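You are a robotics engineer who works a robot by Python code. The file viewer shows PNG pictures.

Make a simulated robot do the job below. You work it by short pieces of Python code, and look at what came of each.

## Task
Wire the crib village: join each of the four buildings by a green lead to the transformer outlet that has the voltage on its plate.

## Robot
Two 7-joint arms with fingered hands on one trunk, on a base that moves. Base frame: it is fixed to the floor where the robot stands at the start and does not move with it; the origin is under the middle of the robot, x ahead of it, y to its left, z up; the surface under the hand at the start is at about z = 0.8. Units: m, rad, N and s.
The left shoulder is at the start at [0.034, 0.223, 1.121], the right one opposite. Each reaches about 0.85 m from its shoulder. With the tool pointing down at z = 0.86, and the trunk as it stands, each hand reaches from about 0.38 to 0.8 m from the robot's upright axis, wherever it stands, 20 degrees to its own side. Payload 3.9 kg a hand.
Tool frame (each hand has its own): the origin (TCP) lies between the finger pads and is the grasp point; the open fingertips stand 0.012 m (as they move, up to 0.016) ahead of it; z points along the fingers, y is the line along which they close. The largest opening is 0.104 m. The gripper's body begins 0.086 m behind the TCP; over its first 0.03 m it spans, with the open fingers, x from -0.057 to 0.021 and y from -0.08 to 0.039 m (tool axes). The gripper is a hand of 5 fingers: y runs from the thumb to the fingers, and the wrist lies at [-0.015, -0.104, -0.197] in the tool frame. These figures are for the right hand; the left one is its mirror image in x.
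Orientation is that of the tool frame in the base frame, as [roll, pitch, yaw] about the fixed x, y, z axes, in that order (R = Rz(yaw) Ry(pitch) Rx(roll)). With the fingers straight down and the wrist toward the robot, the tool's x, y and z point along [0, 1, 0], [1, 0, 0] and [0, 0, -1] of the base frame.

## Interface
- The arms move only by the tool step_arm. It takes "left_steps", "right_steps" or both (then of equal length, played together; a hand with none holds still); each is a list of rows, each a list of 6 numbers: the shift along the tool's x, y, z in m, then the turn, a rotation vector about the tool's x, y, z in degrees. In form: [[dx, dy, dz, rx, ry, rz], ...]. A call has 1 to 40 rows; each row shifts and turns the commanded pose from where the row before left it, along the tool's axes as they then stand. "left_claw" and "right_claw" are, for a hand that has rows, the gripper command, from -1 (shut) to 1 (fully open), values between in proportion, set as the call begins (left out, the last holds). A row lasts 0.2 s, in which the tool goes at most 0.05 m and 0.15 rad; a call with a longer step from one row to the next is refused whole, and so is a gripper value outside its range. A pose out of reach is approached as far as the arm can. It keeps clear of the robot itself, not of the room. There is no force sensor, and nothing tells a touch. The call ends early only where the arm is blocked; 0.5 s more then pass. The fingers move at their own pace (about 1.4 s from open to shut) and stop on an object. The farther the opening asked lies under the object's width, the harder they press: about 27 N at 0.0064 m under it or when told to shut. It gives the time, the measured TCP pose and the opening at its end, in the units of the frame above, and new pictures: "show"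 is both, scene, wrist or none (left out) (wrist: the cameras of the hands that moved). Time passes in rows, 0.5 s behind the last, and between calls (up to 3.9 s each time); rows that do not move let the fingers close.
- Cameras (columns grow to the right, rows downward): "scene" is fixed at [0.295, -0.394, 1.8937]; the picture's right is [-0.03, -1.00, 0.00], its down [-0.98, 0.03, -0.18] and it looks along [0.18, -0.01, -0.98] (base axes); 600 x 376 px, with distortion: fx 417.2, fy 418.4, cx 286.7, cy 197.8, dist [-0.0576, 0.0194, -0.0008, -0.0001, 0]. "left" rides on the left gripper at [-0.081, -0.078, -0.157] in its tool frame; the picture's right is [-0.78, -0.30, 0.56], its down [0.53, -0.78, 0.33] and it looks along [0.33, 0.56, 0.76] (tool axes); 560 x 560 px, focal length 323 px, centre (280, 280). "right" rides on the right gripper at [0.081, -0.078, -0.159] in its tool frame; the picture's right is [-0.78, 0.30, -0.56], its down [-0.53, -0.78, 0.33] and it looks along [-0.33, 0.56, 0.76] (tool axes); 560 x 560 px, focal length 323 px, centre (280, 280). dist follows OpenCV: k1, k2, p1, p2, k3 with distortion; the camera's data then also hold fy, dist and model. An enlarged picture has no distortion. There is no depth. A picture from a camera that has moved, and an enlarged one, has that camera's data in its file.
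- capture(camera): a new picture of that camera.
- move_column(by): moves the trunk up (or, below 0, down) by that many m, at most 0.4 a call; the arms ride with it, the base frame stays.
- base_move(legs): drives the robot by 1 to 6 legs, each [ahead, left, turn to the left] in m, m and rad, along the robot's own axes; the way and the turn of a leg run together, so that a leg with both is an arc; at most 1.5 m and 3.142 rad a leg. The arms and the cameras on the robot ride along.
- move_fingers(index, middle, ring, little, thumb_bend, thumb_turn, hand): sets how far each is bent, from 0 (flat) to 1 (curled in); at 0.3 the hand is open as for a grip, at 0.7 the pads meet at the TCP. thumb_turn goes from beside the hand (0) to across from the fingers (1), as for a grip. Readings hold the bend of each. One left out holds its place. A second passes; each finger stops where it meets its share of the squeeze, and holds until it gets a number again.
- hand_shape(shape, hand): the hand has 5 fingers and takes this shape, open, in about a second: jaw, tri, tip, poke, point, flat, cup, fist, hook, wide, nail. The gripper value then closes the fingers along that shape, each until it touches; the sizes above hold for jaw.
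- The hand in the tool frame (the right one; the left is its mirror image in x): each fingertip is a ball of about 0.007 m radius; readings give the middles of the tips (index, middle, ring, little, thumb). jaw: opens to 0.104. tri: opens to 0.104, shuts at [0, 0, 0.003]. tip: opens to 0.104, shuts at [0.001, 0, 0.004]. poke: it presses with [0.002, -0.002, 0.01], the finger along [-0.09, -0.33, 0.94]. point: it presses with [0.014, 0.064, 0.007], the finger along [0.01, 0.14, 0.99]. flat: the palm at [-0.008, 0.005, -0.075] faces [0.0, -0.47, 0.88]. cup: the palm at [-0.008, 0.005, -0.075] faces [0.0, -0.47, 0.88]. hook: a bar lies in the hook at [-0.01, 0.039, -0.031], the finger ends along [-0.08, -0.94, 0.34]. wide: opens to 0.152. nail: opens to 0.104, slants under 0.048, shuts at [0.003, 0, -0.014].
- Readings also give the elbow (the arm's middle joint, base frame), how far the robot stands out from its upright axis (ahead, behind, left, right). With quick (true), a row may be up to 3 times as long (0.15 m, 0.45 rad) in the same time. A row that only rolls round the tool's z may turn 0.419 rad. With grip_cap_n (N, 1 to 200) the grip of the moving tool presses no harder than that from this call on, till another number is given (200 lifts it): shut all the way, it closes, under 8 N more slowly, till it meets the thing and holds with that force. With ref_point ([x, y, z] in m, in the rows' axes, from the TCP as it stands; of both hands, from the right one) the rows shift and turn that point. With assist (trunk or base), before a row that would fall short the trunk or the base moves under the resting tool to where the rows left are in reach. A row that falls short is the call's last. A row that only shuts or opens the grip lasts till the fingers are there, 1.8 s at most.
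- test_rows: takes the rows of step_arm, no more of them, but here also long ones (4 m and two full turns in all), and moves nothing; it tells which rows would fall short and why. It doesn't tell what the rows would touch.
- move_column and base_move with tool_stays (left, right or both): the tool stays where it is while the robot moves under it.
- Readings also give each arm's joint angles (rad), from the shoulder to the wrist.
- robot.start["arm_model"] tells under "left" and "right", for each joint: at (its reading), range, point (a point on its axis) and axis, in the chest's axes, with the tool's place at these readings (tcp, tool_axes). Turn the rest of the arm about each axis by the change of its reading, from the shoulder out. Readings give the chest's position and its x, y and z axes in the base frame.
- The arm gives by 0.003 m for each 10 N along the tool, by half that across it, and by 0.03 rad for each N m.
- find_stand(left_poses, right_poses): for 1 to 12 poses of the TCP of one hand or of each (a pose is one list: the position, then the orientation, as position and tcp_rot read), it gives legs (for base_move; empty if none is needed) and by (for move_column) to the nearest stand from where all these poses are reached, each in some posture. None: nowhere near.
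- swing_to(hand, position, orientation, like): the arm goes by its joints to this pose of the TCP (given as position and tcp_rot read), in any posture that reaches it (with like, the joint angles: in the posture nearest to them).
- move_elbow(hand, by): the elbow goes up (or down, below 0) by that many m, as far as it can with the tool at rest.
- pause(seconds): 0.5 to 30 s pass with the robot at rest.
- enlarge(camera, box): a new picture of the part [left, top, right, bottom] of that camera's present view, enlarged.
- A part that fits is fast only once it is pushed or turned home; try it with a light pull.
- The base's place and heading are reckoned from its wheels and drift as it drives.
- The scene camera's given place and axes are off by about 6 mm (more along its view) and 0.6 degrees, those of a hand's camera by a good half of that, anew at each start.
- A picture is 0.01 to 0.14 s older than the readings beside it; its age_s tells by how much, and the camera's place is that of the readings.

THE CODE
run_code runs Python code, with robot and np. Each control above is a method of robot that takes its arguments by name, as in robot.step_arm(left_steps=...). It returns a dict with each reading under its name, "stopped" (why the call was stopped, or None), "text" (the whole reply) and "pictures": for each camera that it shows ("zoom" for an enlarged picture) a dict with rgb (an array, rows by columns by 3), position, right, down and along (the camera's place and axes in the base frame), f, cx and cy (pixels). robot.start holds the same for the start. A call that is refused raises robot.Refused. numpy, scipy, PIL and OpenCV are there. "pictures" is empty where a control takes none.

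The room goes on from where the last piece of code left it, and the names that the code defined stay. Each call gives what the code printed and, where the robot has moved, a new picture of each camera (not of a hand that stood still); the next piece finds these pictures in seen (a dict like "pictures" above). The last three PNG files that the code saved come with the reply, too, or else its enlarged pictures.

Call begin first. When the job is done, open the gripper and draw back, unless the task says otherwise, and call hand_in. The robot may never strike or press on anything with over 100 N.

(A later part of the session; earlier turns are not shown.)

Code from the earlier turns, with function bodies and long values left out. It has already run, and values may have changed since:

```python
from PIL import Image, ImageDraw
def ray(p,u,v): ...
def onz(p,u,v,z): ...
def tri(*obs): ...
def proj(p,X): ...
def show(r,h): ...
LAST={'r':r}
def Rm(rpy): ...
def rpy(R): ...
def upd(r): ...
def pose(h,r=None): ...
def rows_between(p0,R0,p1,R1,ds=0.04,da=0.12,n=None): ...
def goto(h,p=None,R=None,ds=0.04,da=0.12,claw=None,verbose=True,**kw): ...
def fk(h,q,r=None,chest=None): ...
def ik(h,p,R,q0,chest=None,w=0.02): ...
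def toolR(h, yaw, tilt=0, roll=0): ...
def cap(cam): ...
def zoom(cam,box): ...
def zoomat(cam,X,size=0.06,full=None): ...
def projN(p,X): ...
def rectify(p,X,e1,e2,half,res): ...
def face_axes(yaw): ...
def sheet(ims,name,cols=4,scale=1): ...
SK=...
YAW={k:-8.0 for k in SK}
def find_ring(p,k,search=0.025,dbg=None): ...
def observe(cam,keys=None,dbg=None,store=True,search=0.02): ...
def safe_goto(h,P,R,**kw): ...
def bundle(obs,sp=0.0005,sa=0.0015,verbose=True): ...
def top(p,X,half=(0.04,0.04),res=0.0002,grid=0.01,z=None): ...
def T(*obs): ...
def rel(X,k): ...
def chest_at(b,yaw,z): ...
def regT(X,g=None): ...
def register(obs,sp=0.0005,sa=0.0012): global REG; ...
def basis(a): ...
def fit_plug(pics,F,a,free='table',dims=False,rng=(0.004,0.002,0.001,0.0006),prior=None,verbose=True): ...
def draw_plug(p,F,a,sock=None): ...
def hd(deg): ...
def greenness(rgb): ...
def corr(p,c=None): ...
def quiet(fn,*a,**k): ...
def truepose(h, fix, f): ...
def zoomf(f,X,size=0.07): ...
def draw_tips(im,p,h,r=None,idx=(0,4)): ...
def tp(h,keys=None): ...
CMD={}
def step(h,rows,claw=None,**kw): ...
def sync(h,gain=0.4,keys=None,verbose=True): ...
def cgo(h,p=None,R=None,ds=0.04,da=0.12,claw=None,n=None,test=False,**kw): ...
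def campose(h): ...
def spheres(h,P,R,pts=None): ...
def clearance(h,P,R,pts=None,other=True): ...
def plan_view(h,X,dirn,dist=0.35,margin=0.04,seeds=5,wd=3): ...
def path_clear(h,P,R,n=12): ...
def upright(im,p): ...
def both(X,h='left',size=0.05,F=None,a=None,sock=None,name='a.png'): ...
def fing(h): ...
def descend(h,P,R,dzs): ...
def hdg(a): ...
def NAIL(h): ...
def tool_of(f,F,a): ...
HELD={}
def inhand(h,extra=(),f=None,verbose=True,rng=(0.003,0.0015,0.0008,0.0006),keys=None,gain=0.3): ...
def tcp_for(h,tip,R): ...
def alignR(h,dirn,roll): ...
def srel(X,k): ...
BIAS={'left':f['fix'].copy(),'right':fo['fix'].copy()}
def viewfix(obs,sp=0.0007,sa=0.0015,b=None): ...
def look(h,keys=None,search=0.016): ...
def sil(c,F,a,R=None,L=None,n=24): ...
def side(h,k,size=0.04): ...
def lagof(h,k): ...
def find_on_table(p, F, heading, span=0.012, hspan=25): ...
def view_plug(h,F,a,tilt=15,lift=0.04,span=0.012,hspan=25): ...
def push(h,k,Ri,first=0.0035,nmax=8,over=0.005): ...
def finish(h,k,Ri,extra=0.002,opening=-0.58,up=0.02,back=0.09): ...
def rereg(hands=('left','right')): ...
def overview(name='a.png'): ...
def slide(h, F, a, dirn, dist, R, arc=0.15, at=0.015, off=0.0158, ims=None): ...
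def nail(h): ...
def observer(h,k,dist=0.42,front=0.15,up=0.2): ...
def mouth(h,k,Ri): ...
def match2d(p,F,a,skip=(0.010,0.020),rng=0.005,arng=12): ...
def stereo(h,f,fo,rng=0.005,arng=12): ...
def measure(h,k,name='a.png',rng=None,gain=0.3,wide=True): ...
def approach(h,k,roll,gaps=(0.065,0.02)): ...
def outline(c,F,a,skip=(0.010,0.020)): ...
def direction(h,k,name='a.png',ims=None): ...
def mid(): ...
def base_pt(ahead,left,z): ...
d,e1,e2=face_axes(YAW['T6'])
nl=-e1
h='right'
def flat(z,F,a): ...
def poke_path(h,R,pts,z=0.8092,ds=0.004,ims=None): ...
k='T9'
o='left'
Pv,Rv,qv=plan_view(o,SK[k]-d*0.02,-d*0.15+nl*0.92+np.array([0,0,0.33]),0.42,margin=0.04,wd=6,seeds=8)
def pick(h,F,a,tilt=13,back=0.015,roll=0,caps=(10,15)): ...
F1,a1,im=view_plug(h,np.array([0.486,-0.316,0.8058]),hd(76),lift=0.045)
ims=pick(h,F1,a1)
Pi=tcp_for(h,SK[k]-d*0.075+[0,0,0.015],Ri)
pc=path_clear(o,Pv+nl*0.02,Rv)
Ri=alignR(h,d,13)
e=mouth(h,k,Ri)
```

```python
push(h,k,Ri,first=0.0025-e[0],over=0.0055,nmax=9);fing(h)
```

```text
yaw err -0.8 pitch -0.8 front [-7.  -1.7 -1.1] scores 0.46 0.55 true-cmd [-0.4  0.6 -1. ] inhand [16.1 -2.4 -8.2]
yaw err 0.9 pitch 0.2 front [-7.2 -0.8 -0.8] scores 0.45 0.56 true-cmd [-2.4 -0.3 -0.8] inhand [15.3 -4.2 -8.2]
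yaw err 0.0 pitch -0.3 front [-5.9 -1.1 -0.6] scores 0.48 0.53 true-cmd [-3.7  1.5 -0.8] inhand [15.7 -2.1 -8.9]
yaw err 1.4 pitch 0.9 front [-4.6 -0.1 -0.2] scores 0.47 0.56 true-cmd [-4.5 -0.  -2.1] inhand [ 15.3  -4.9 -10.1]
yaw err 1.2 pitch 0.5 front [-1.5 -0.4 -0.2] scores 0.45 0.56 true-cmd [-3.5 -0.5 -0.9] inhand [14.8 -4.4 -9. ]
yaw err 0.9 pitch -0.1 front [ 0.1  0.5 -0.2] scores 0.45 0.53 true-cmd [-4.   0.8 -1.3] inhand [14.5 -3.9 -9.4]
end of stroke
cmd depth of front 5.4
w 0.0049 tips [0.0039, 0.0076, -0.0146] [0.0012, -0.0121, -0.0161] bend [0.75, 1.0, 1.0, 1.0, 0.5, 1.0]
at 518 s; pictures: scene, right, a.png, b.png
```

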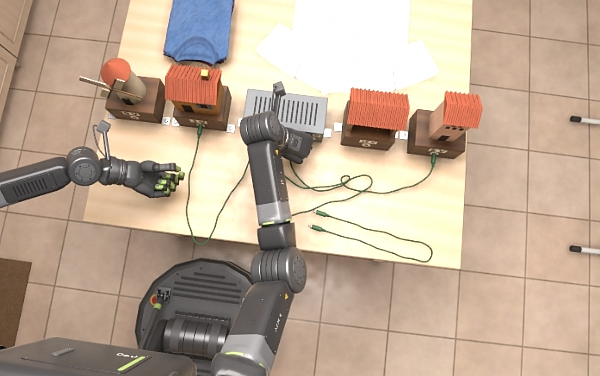

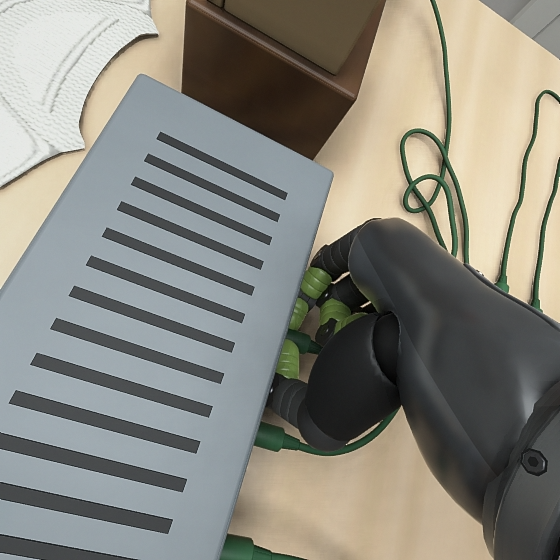

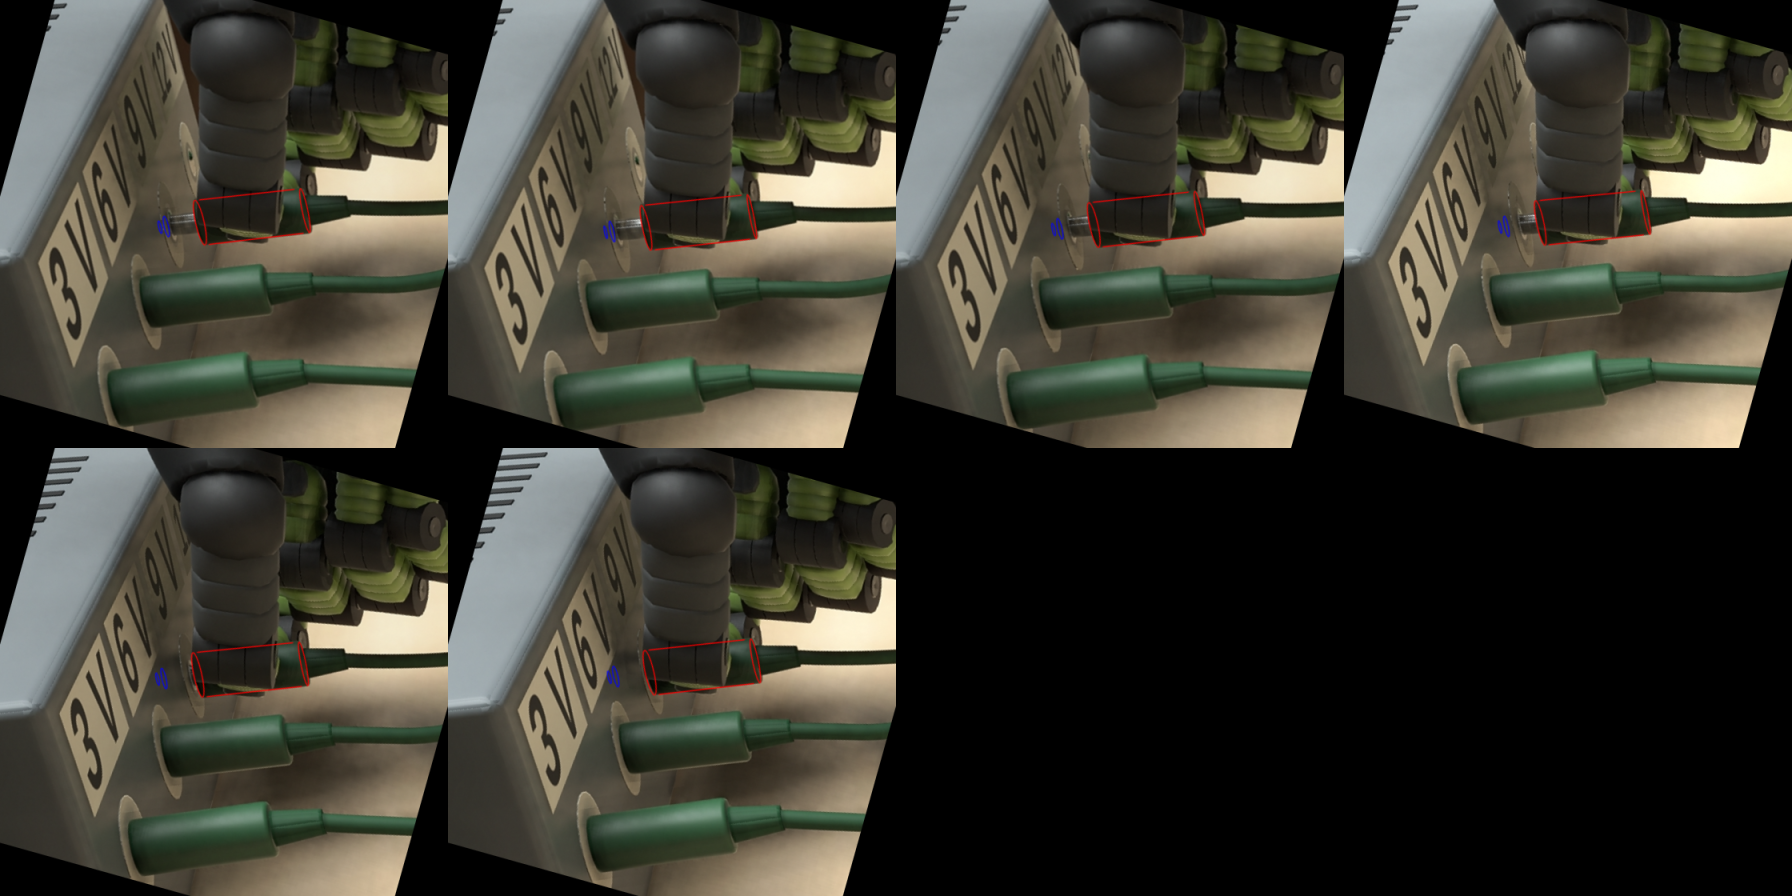

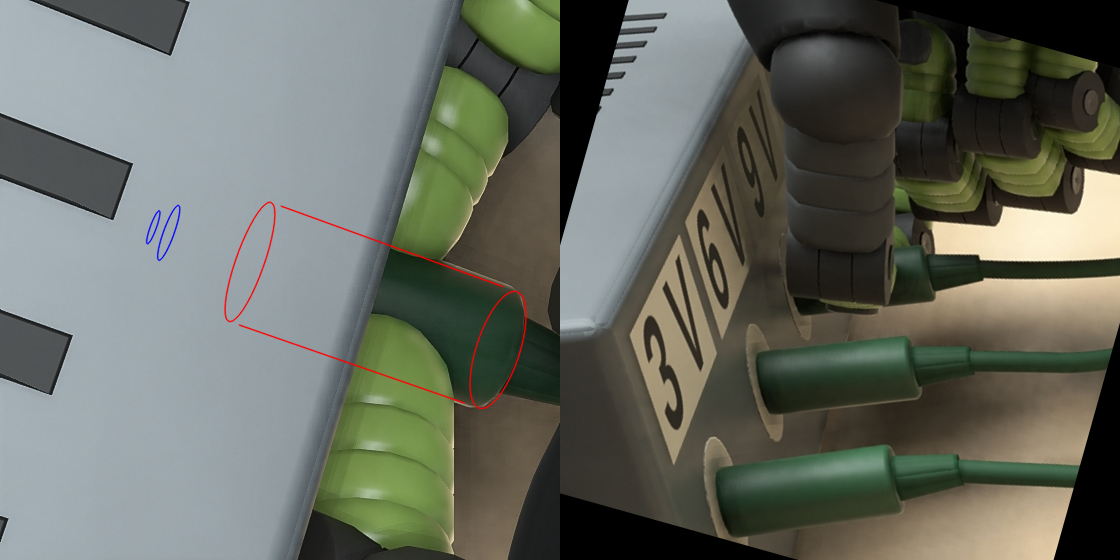

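```python
finish(h,k,Ri,extra=0.0012,opening=-0.67,up=0.04,back=0.07)
cgo(o,CMD[o][0]+nl*0.12-d*0.03+[0,0,0.05],test=True)
cgo(h,CMD[h][0]+[0,0,0.03]-d*0.02,test=True)
cgo(h,[0.44,-0.42,0.90],toolR(h,100,15,0),test=True);f=sync(h)
z=zoom('scene',[215,125,425,250]);Image.fromarray(top(z,[0.50,-0.50,0.802],(0.27,0.16),0.0004,0.02)).save('b.png')
```

```text
[-5.0666  0.9332 -1.2892]
[-1.9021 -0.2571 -0.4421]
pull [-0.1348 -0.6677  0.3591]
[-3.1858  0.8446 -1.3458]
w 0.0184 tips [0.0036, 0.0157, -0.0144] [0.0027, -0.0178, -0.0152] bend [0.73, 0.93, 0.95, 0.96, 0.5, 1.0]
right true [ 0.4395 -0.4172  0.8998] rings 0 true-cmd [-0.5  2.8 -0.2] [0.46 0.12 0.04]
at 533 s; pictures: scene, right, left, a.png, b.png
```

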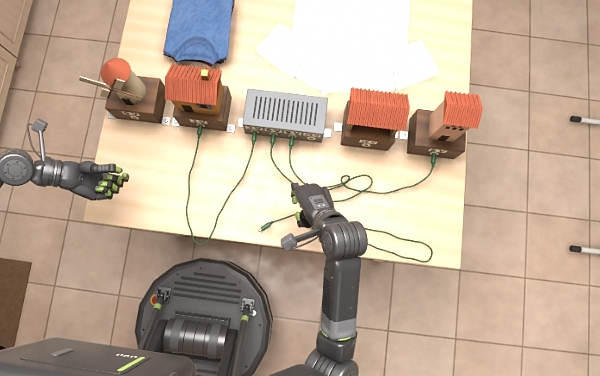

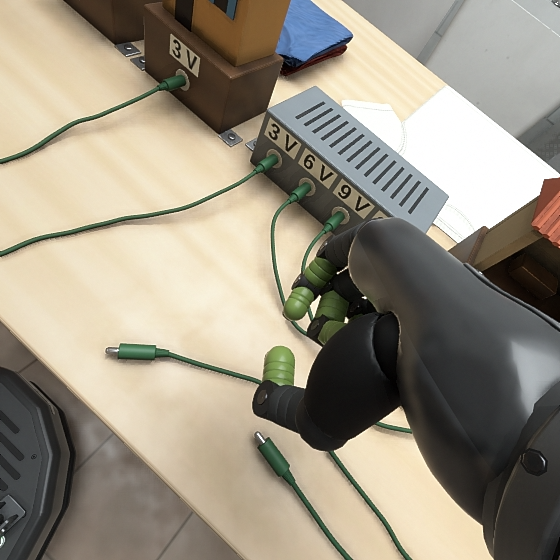

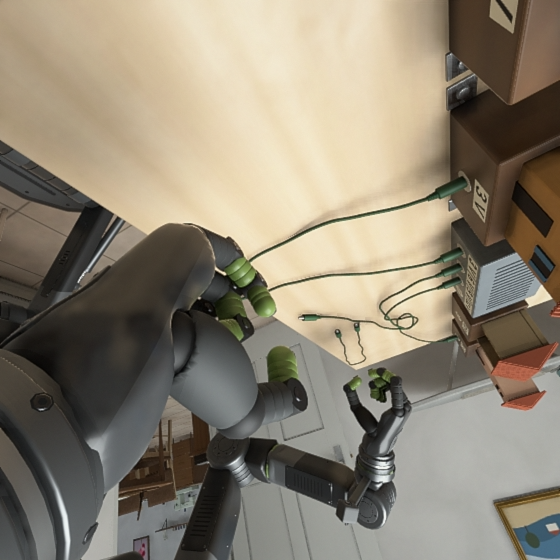

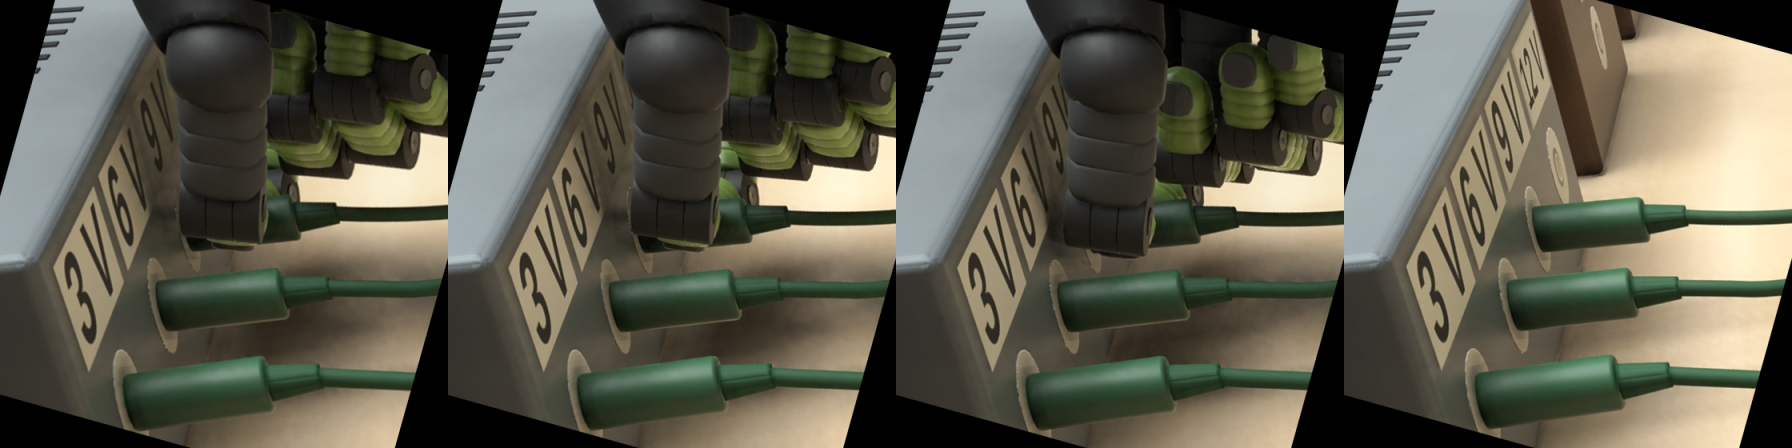

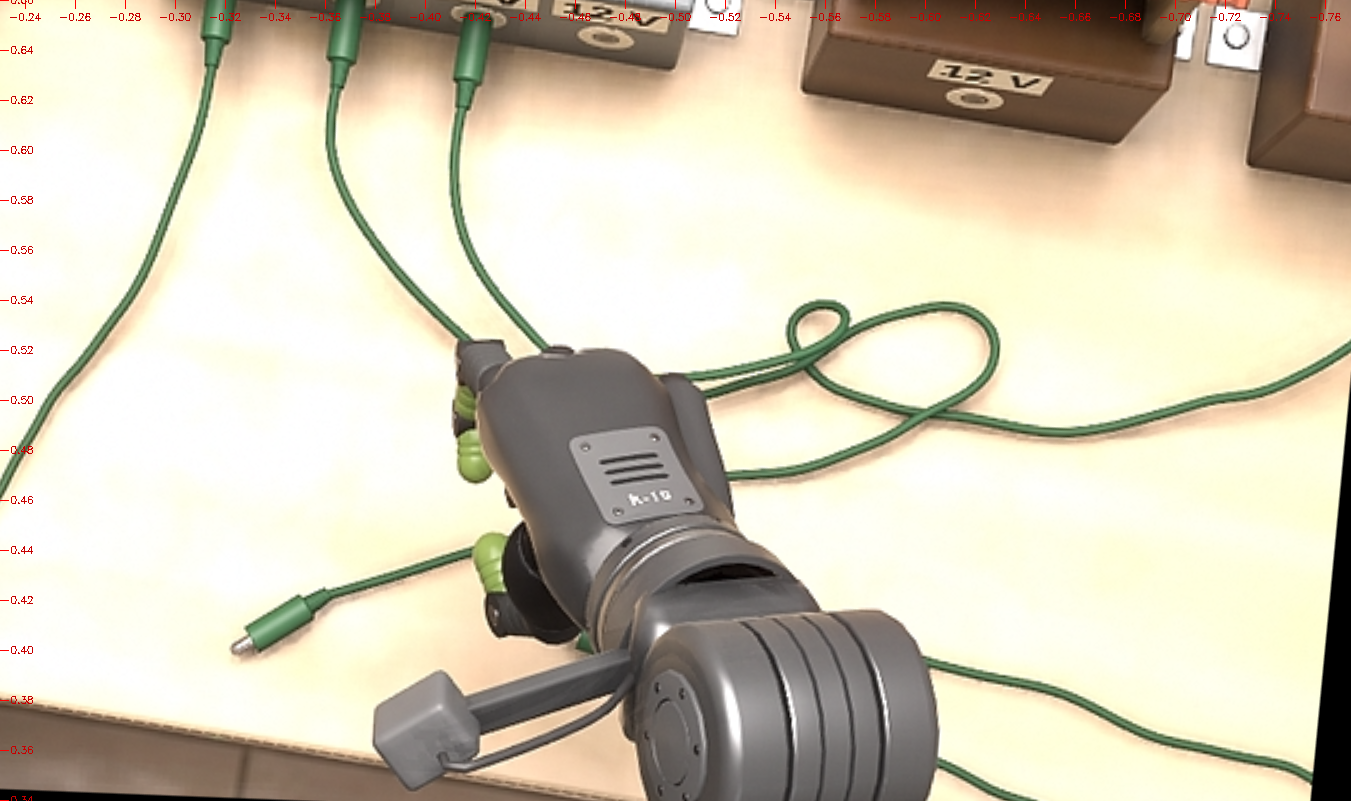

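```python
import inspect
overview()
```

```text
at 533 s; pictures: a.png
```

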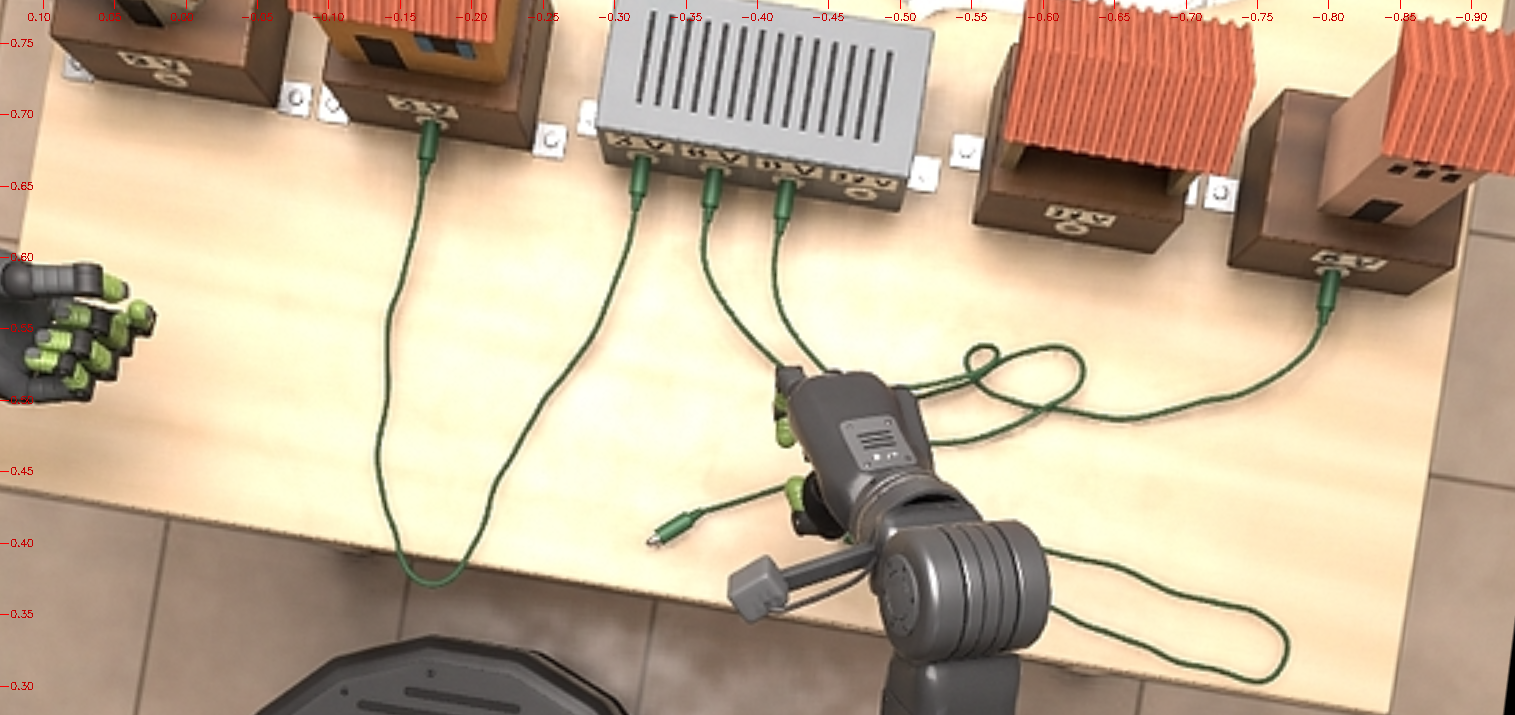

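```python
h='right';o='left'
step(h,[[0]*6]*4,claw=-0.55,grip_cap_n=5);fing(h)
F,a,im=view_plug(h,np.array([0.405,-0.330,0.8058]),hd(120),lift=0.045)
print(F,hdg(a))
f=cap(h);f['fix']=BIAS[h].copy()
z=zoom('scene',[250,120,430,290])
sheet([im,f['rgb'],top(z,[0.49,-0.55,0.802],(0.2,0.14),0.0005,0.05)],'a.png',3)
```

```text
w 0.0236 tips [0.0026, 0.0179, -0.014] [0.0021, -0.0204, -0.0151] bend [0.72, 0.93, 0.95, 0.96, 0.5, 1.0]
right true [ 0.4272 -0.3683  0.8495] rings 0 true-cmd [-0.3  0.7 -1.3] [0.01 0.24 0.25]
coarse score 0.91 [ 0.4047 -0.3288  0.8058] 121.99999999999999
plug F [ 0.4049 -0.329   0.8058] heading 120.8 pitch 0.0 n [78] med res 0.23 
[ 0.4049 -0.329   0.8058] 120.78238230433432
at 536 s; pictures: scene, right
```

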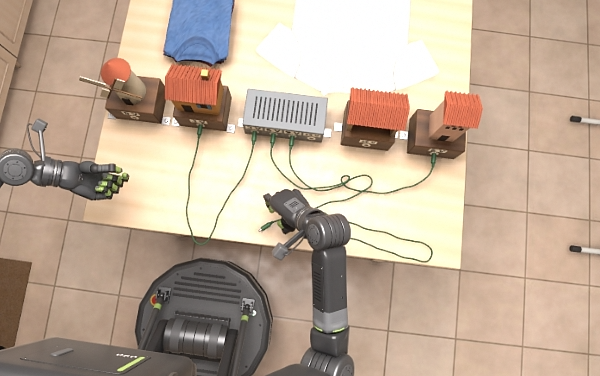

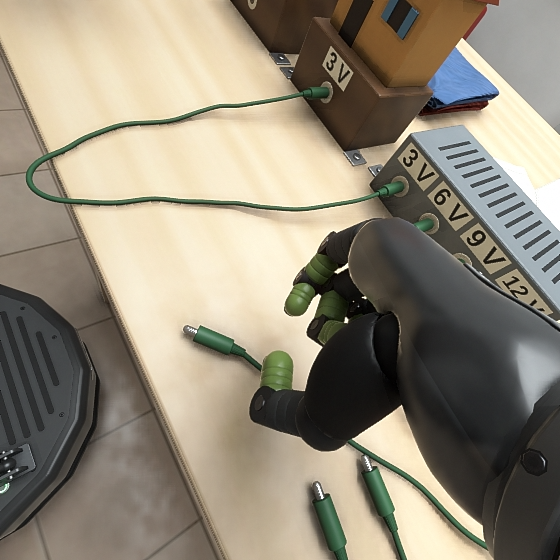

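```python
ims=pick(h,F,a);sheet(ims,'a.png',2);print(HELD[h])
```

```text
dz 0.0030 true-goal [-0.  -0.1  1.7]
dz 0.0000 true-goal [-0.3  1.5 -0. ]
dz -0.0015 true-goal [ 0.4  1.6 -1.7]
dz -0.0025 true-goal [ 0.4  1.6 -1.9]
w 0.0082 tips [0.0042, 0.0085, -0.0124] [0.0028, -0.014, -0.0148] bend [0.75, 0.93, 0.95, 0.96, 0.5, 1.0]
w 0.0067 tips [0.0026, 0.0096, -0.014] [0.0032, -0.0135, -0.0147] bend [0.75, 0.97, 0.99, 1.0, 0.5, 1.0]
w 0.006 tips [0.0035, 0.0087, -0.0135] [0.0032, -0.0135, -0.0147] bend [0.75, 1.0, 1.0, 1.0, 0.5, 1.0]
held score 0.44
(array([ 0.0167, -0.0015, -0.0081]), array([ 0.9672, -0.0527,  0.2485]))
at 545 s; pictures: scene, right, a.png
```

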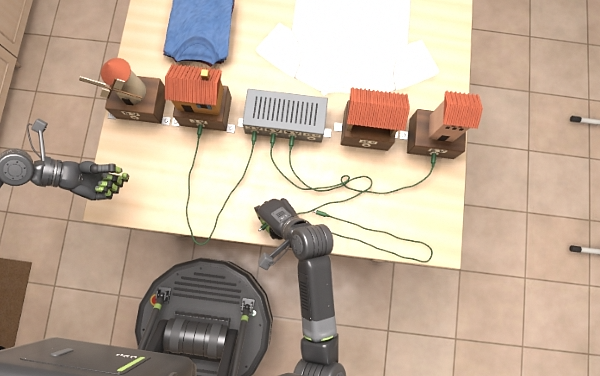

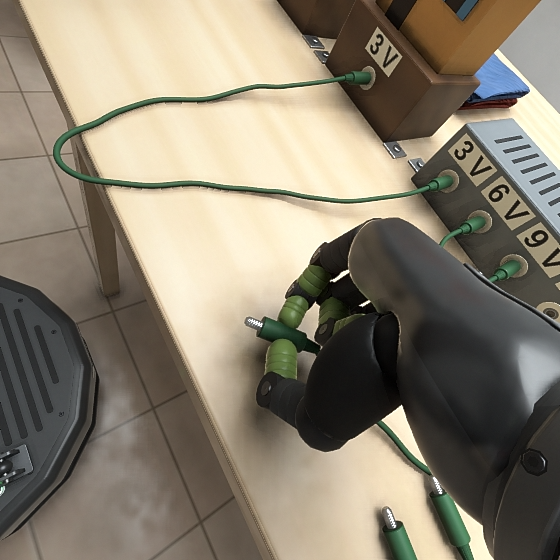

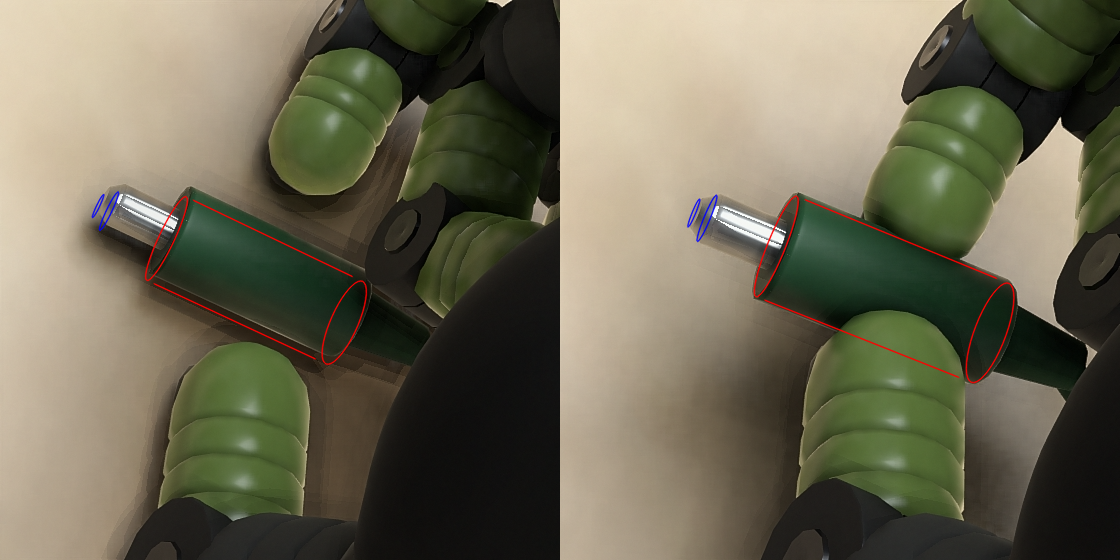

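```python
def curlview():
    z=zoom('scene',[270,140,400,230]);return z['rgb']
ims=[curlview()]
p,R=CMD[h]
cgo(h,p+[0.02,0.08,0.025],toolR(h,100,14,0),ds=0.01,da=0.06,test=True);fing(h)
ims.append(curlview());sheet(ims,'a.png',2)
```

```text
w 0.006 tips [0.0035, 0.0087, -0.0135] [0.0023, -0.0136, -0.0158] bend [0.75, 1.0, 1.0, 1.0, 0.5, 1.0]
at 547 s; pictures: scene, right, a.png
```

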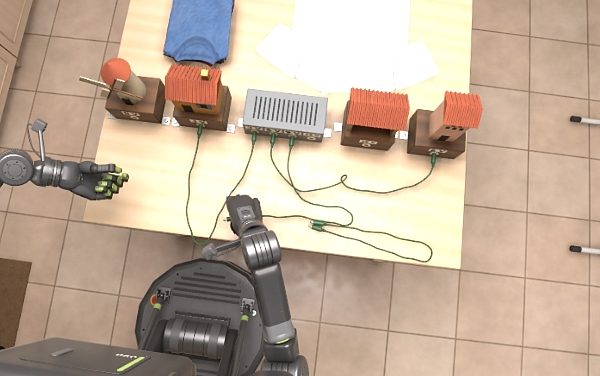

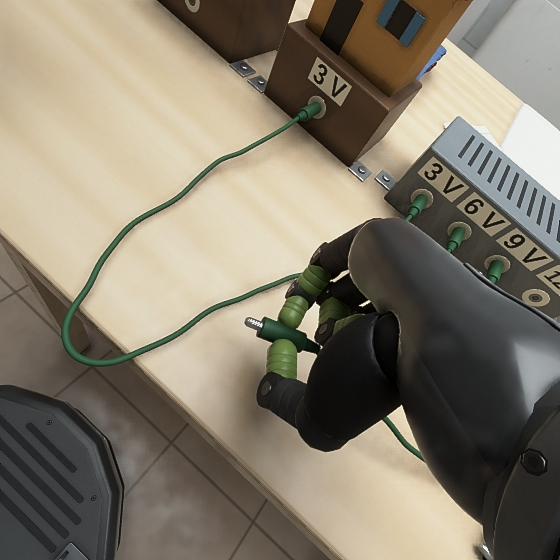

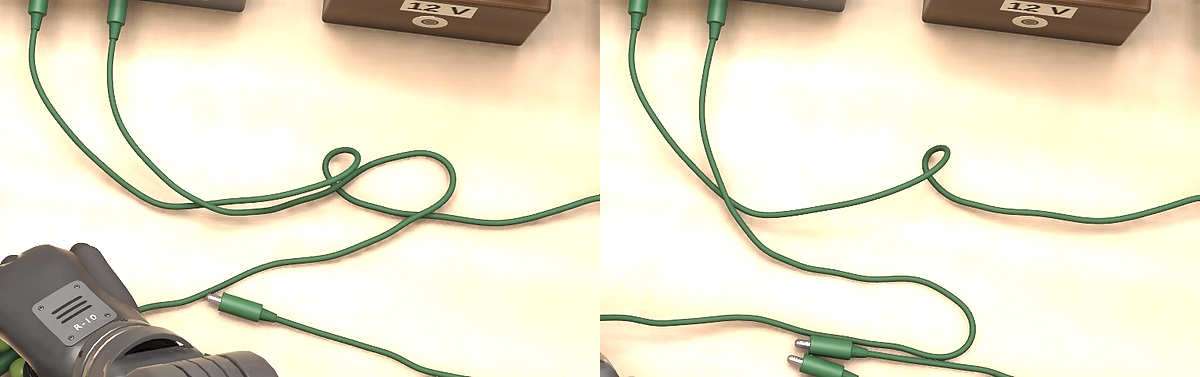

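```python
z=zoom('scene',[250,160,400,270]);Image.fromarray(top(z,[0.44,-0.52,0.802],(0.2,0.13),0.0003,0.02)).save('a.png')
```

```text
at 547 s; pictures: a.png
```

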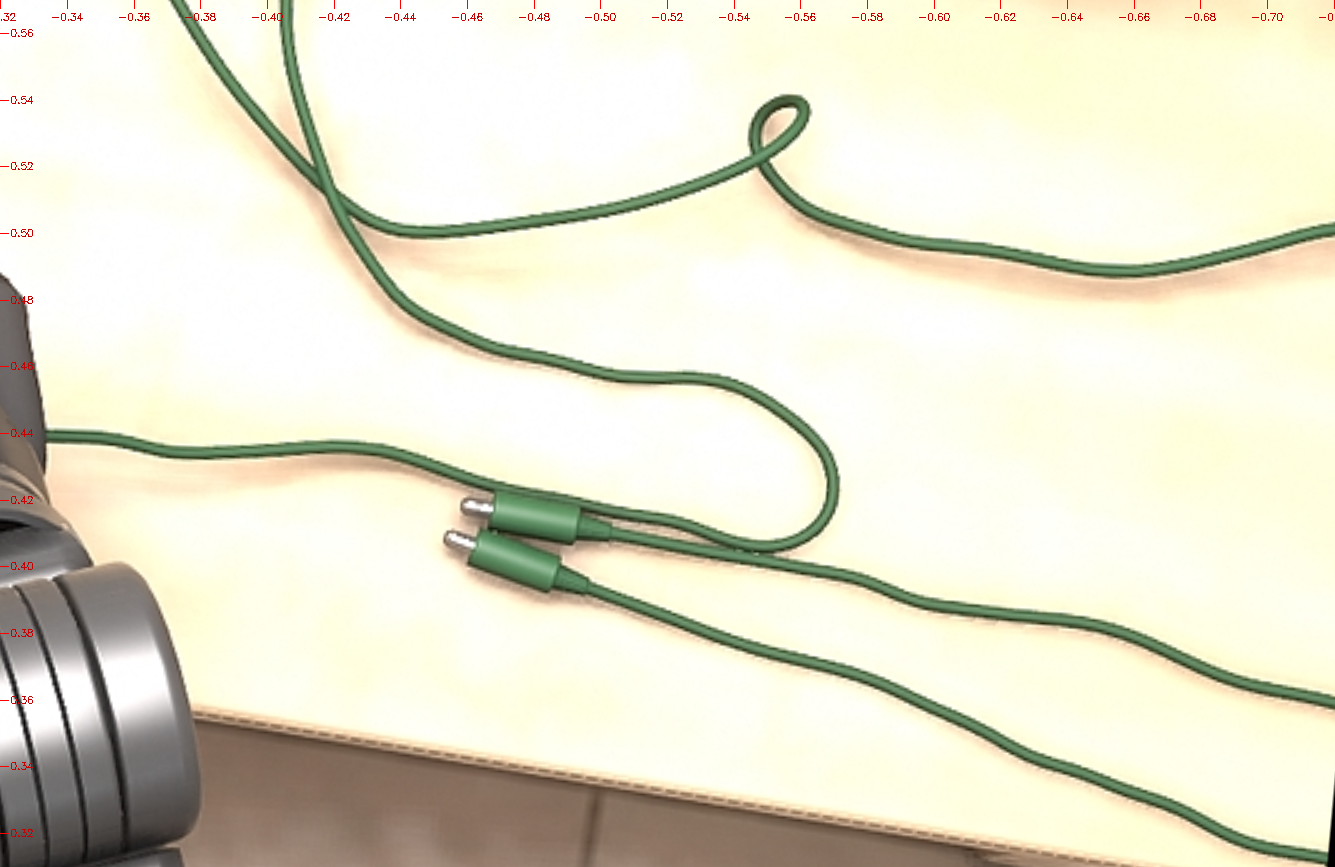

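```python
p,R=CMD[h];print(p,pose('left')[0])
cgo(h,p+[0.06,0.0,0.06],toolR(h,95,14,0),ds=0.01,da=0.06,test=True);fing(h)
ims=[curlview()]
cgo(h,CMD[h][0]+[0.02,0.05,0.03],toolR(h,85,14,0),ds=0.01,da=0.06,test=True);fing(h)
ims.append(curlview());sheet(ims,'a.png',2);print(LAST['r']['text'])
```

```text
[ 0.4331 -0.2617  0.8405] [ 0.5272 -0.0344  0.9543]
w 0.0063 tips [0.0035, 0.0087, -0.0135] [0.0041, -0.0128, -0.015] bend [0.75, 1.0, 1.0, 1.0, 0.5, 1.0]
w 0.0063 tips [0.0035, 0.0087, -0.0135] [0.0041, -0.0128, -0.015] bend [0.75, 1.0, 1.0, 1.0, 0.5, 1.0]
t: 551.8
left_position: [0.5285, -0.033, 0.9534]
left_tcp_rot: [-1.558, -0.097, 3.121]
left_grip_width: 0.0213
left_shape: nail
left_bend: [0.72, 0.93, 0.95, 0.96, 0.5, 1.0]
left_fingertips: [[-0.0034, 0.0177, -0.0132], [0.009, -0.0039, -0.047], [0.0251, -0.0072, -0.0564], [0.0368, -0.0076, -0.062], [-0.0019, -0.0193, -0.0151]]
left_joint angles: [1.122, 1.033, -1.52, 1.829, 2.142, -0.689, 2.065]
left_elbow: [0.3564, 0.3989, 1.1457]
right_position: [0.5125, -0.2121, 0.9279]
right_tcp_rot: [3.14, -0.24, 1.489]
right_grip_width: 0.0063
right_shape: nail
right_bend: [0.75, 1.0, 1.0, 1.0, 0.5, 1.0]
right_fingertips: [[0.0035, 0.0087, -0.0135], [-0.0086, -0.0021, -0.0583], [-0.0259, -0.0052, -0.0649], [-0.0364, -0.004, -0.0699], [0.0041, -0.0128, -0.015]]
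right_joint angles: [0.361, 0.222, -0.408, 2.105, 0.295, -1.63, 0.572]
right_elbow: [0.19, -0.3664, 0.9283]
right joints allow a turn about the tool's z of: [0.698, -3.84]
trunk travel left (down, up): [-0.34, 0.052]
robot x, y, heading: [0.099, -0.0565, -0.166]
stands out: [0.489, 0.342, 0.564, 0.353]
chest position: [0.071, -0.0526, 1.2252]
chest axes: [[0.986, -0.1661, -0.0117], [0.1661, 0.9861, -0.0011], [0.0117, -0.0009, 0.9999]]
at 552 s; pictures: scene, right, a.png
```

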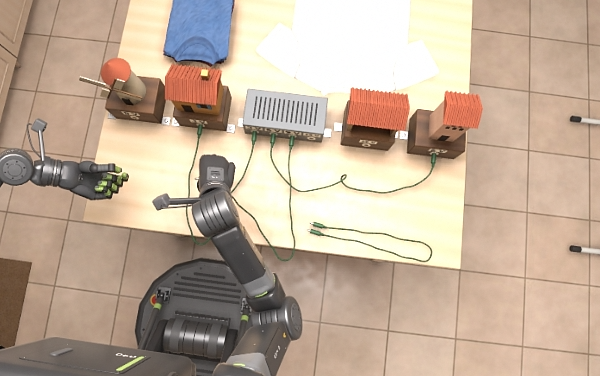

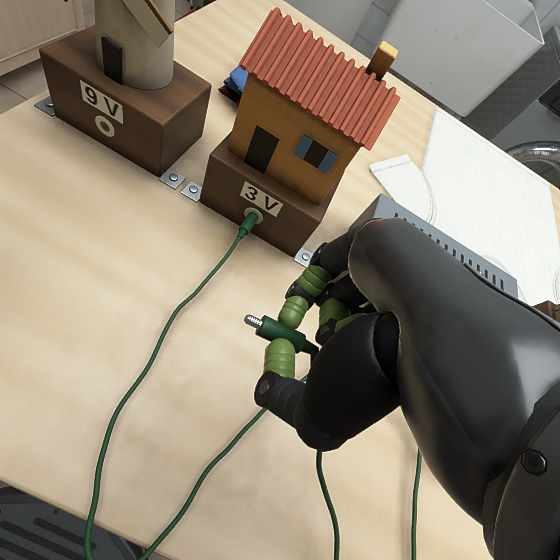

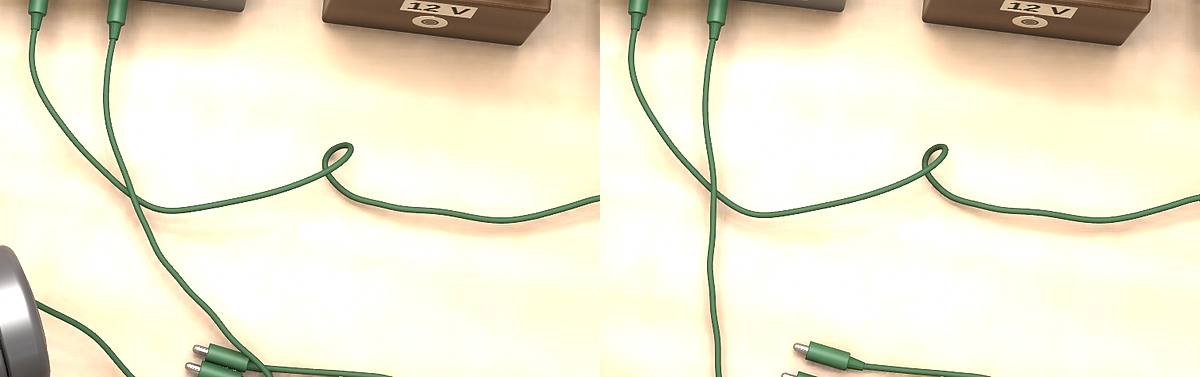

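```python
z=zoom('scene',[0,0,376,376]);Image.fromarray(top(z,[0.55,0.35,0.0],(0.75,0.85),0.0018,0.1)).save('a.png')
fl=cap('left');Image.fromarray(fl['rgb']).save('b.png')
```

```text
at 552 s; pictures: a.png, b.png
```

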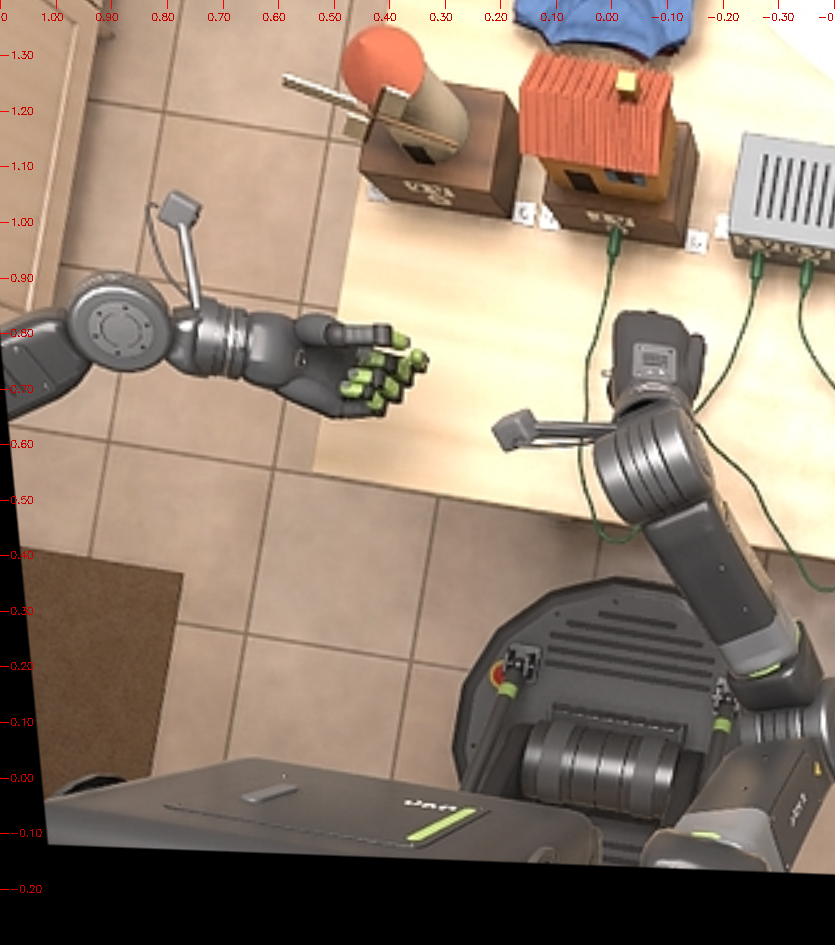

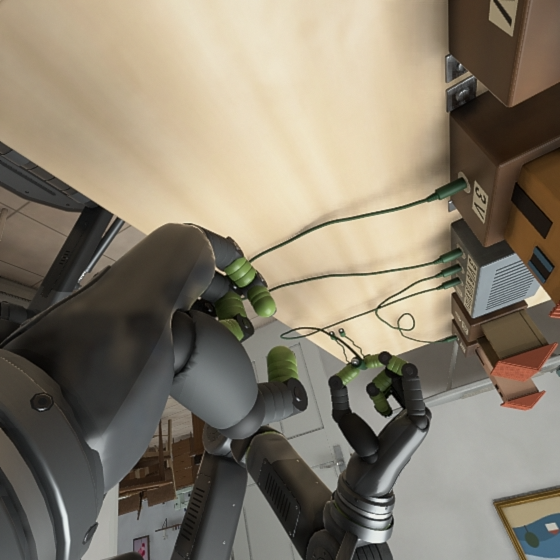

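```python
r=upd(robot.base_move(legs=[[0,0.27,0]],tool_stays='right'));print(r['stopped'],r['robot x, y, heading'],pose('right')[0],r['right_joint angles']);fing(h)
for hh in ('left','right'): CMD[hh]=list(pose(hh))
```

```text
None [0.1421, 0.2072, -0.167] [ 0.5126 -0.2101  0.9297] [0.15, 0.663, 0.206, 1.923, 0.922, -1.452, 0.119]
w 0.0057 tips [0.0044, 0.0092, -0.0129] [0.0025, -0.0133, -0.0149] bend [0.75, 1.0, 1.0, 1.0, 0.5, 1.0]
at 558 s; pictures: scene, left
```

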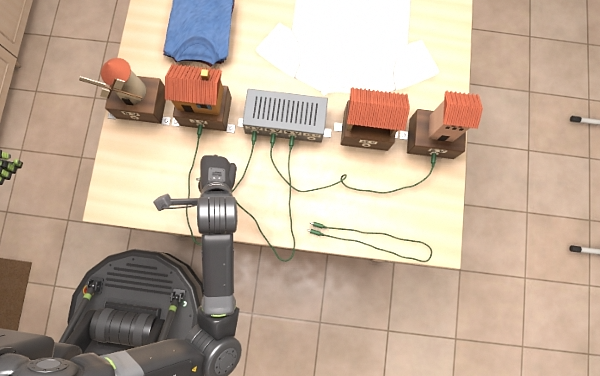

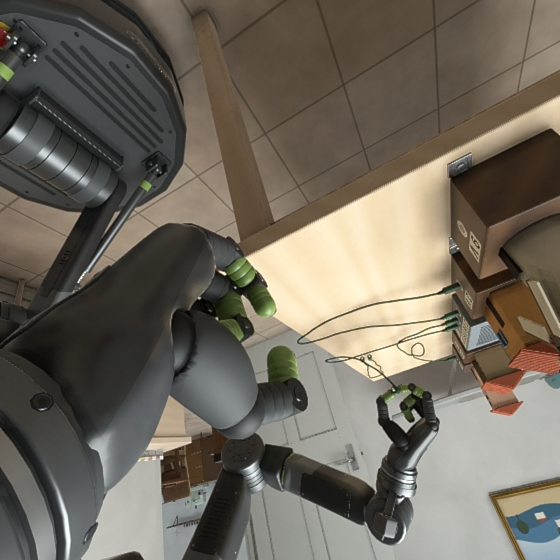

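```python
p=seen['left']
def ray0(p,u,v,z=0):
    dd=np.array(p['along'])+np.array(p['right'])*(u-p['cx'])/p['f']+np.array(p['down'])*(v-p['cy'])/p['f'];c=np.array(p['position']);return c+dd*(z-c[2])/dd[2]
b=LAST['r']['robot x, y, heading'];B=np.array([b[0],b[1],0]);ah=hd(np.degrees(b[2]));lf=hd(np.degrees(b[2])+90)
for uv in [(193,16),(205,10),(216,14)]:
    X=ray0(p,*uv);print(X,(X-B)@ah,(X-B)@lf)
for z_ in (0.05,0.1,0.15):
  for uv in [(175,40),(185,130),(170,175)]:
    X=ray0(p,*uv,z=z_);print(z_,np.linalg.norm((X-B)[:2]))
print(LAST['r']['stands out'])
z=zoom('left',[60,0,330,270]);
```

```text
[0.4734 0.1068 0.    ] 0.3433435543660762 -0.04390466985401533
[0.5052 0.0959 0.    ] 0.37659298014983106 -0.04943666383814724
[0.5203 0.0723 0.    ] 0.3953361663538962 -0.0701525135746058
0.05 0.28455886793300517
0.05 0.2825814875997052
0.05 0.34407567555541285
0.1 0.29300386857877536
0.1 0.27032978157721155
0.1 0.3128926335888146
0.15 0.3024441770572609
0.15 0.26137827250500706
0.15 0.2840826684601232
[0.488, 0.342, 0.562, 0.496]
at 558 s; pictures: 2552_zoom.png
```

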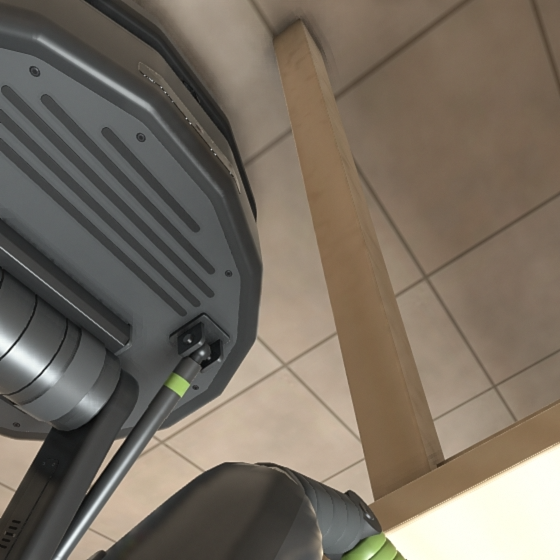

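```python
r=upd(robot.base_move(legs=[[0,0.15,0]]));print(r['stopped'],r['robot x, y, heading'],pose('right')[0]);fing(h)
for hh in ('left','right'): CMD[hh]=list(pose(hh))
cgo(h,CMD[h][0]+[0.0,0.03,-0.01],toolR(h,40,14,0),ds=0.012,da=0.07,test=True);fing(h)
overview()
```

```text
None [0.1681, 0.3617, -0.169] [ 0.5386 -0.0586  0.929 ]
w 0.0057 tips [0.0044, 0.0092, -0.0129] [0.0025, -0.0133, -0.0149] bend [0.75, 1.0, 1.0, 1.0, 0.5, 1.0]
w 0.0055 tips [0.0044, 0.0092, -0.0129] [0.0025, -0.0133, -0.0149] bend [0.75, 1.0, 1.0, 1.0, 0.5, 1.0]
at 563 s; pictures: scene, right, left, a.png
```

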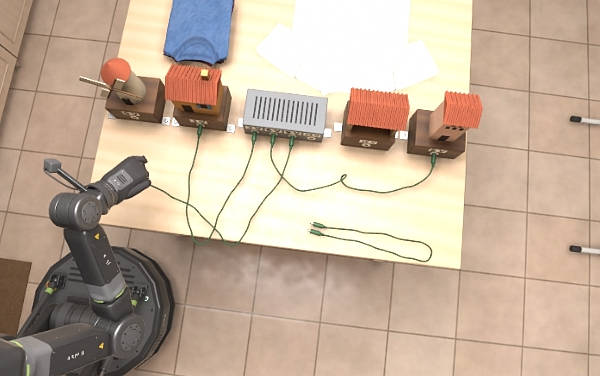

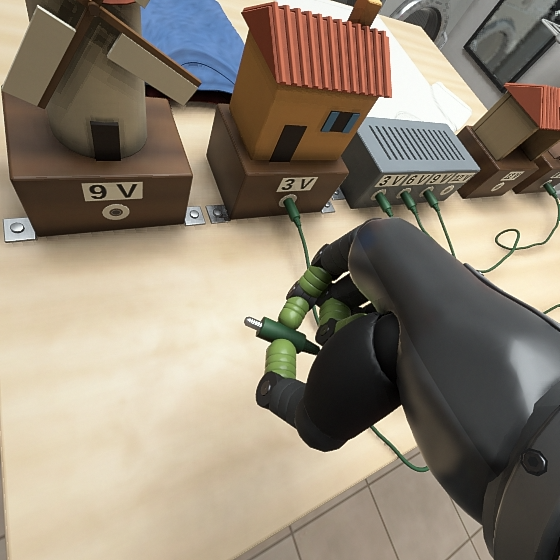

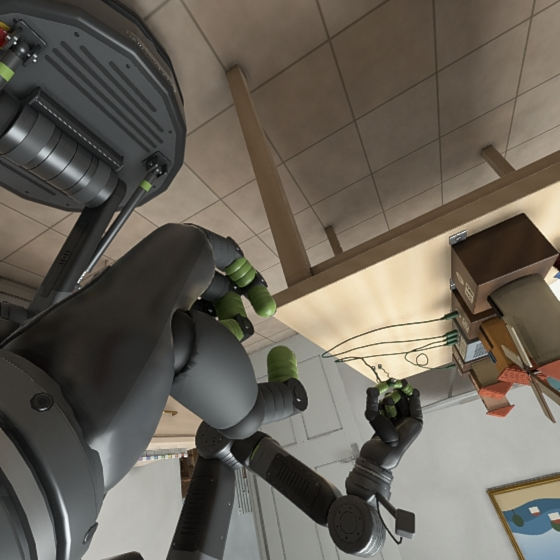

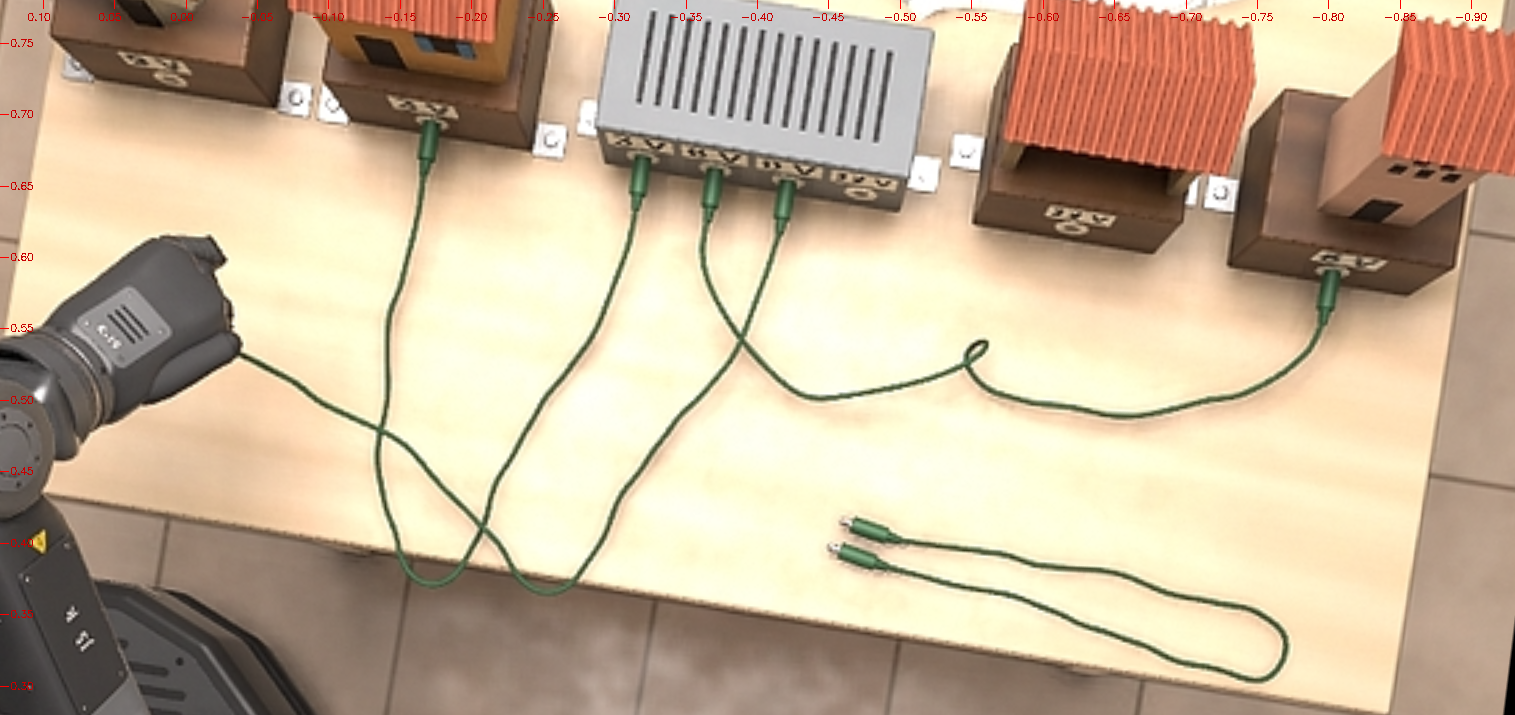

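```python
k='mill' if 'mill' in SK else None;print(list(SK))
rereg(('right',)); d,e1,e2=face_axes(YAW['T6']); nl=-e1
print(SK[k])
roll=-8
Ri=alignR(h,d,roll)
cgo(h,tcp_for(h,SK[k]-d*0.09+[0,0,0.03],Ri),Ri,ds=0.012,da=0.07,test=True);fing(h);print(LAST['r']['right_joint angles'],LAST['r']['right_elbow'])
Pv,Rv,qv=plan_view(o,SK[k]-d*0.02,-d*0.15-e1*0.95+np.array([0,0,0.2]),0.42,margin=0.04,wd=6);print(path_clear(o,Pv,Rv),pose(o)[0]);print([ (np.array(x)@nl).round(2) for x in fk(o,qv)[2]][:20])
```

```text
['T3', 'T6', 'T9', 'T12', 'house', 'mill', 'stable', 'tower']
right 238 [('T12', np.float64(11.19)), ('mill', np.float64(11.03)), ('stable', np.float64(11.3))]
REG mm/mrad [ 1.81  7.52 -4.3 ] sd [0.81 0.54 1.29] cost 10.3 dof 6
[0.7154 0.0064 0.8297]
w 0.0055 tips [0.0039, 0.0075, -0.0122] [0.0025, -0.0133, -0.0149] bend [0.75, 1.0, 1.0, 1.0, 0.5, 1.0]
[0.386, -0.03, -0.265, 1.574, -0.789, -1.869, 1.682] [0.2798, 0.1304, 0.9304]
view cost 0.000 q [ 0.99  0.62 -1.5   1.49  2.32 -0.71  2.14] P [0.5977 0.2587 0.901 ] cam [0.7013 0.422  0.9155] dir [0.01 0.98 0.2 ] dist 0.42 clear 0.040
0.03999253293500753 [0.5991 0.3861 0.9534]
[np.float64(0.54), np.float64(0.61), np.float64(0.67), np.float64(0.79), np.float64(0.72), np.float64(0.57), np.float64(0.52)]
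at 566 s; pictures: scene, right, 2564_zoom.png, 2565_zoom.png, 2566_zoom.png
```

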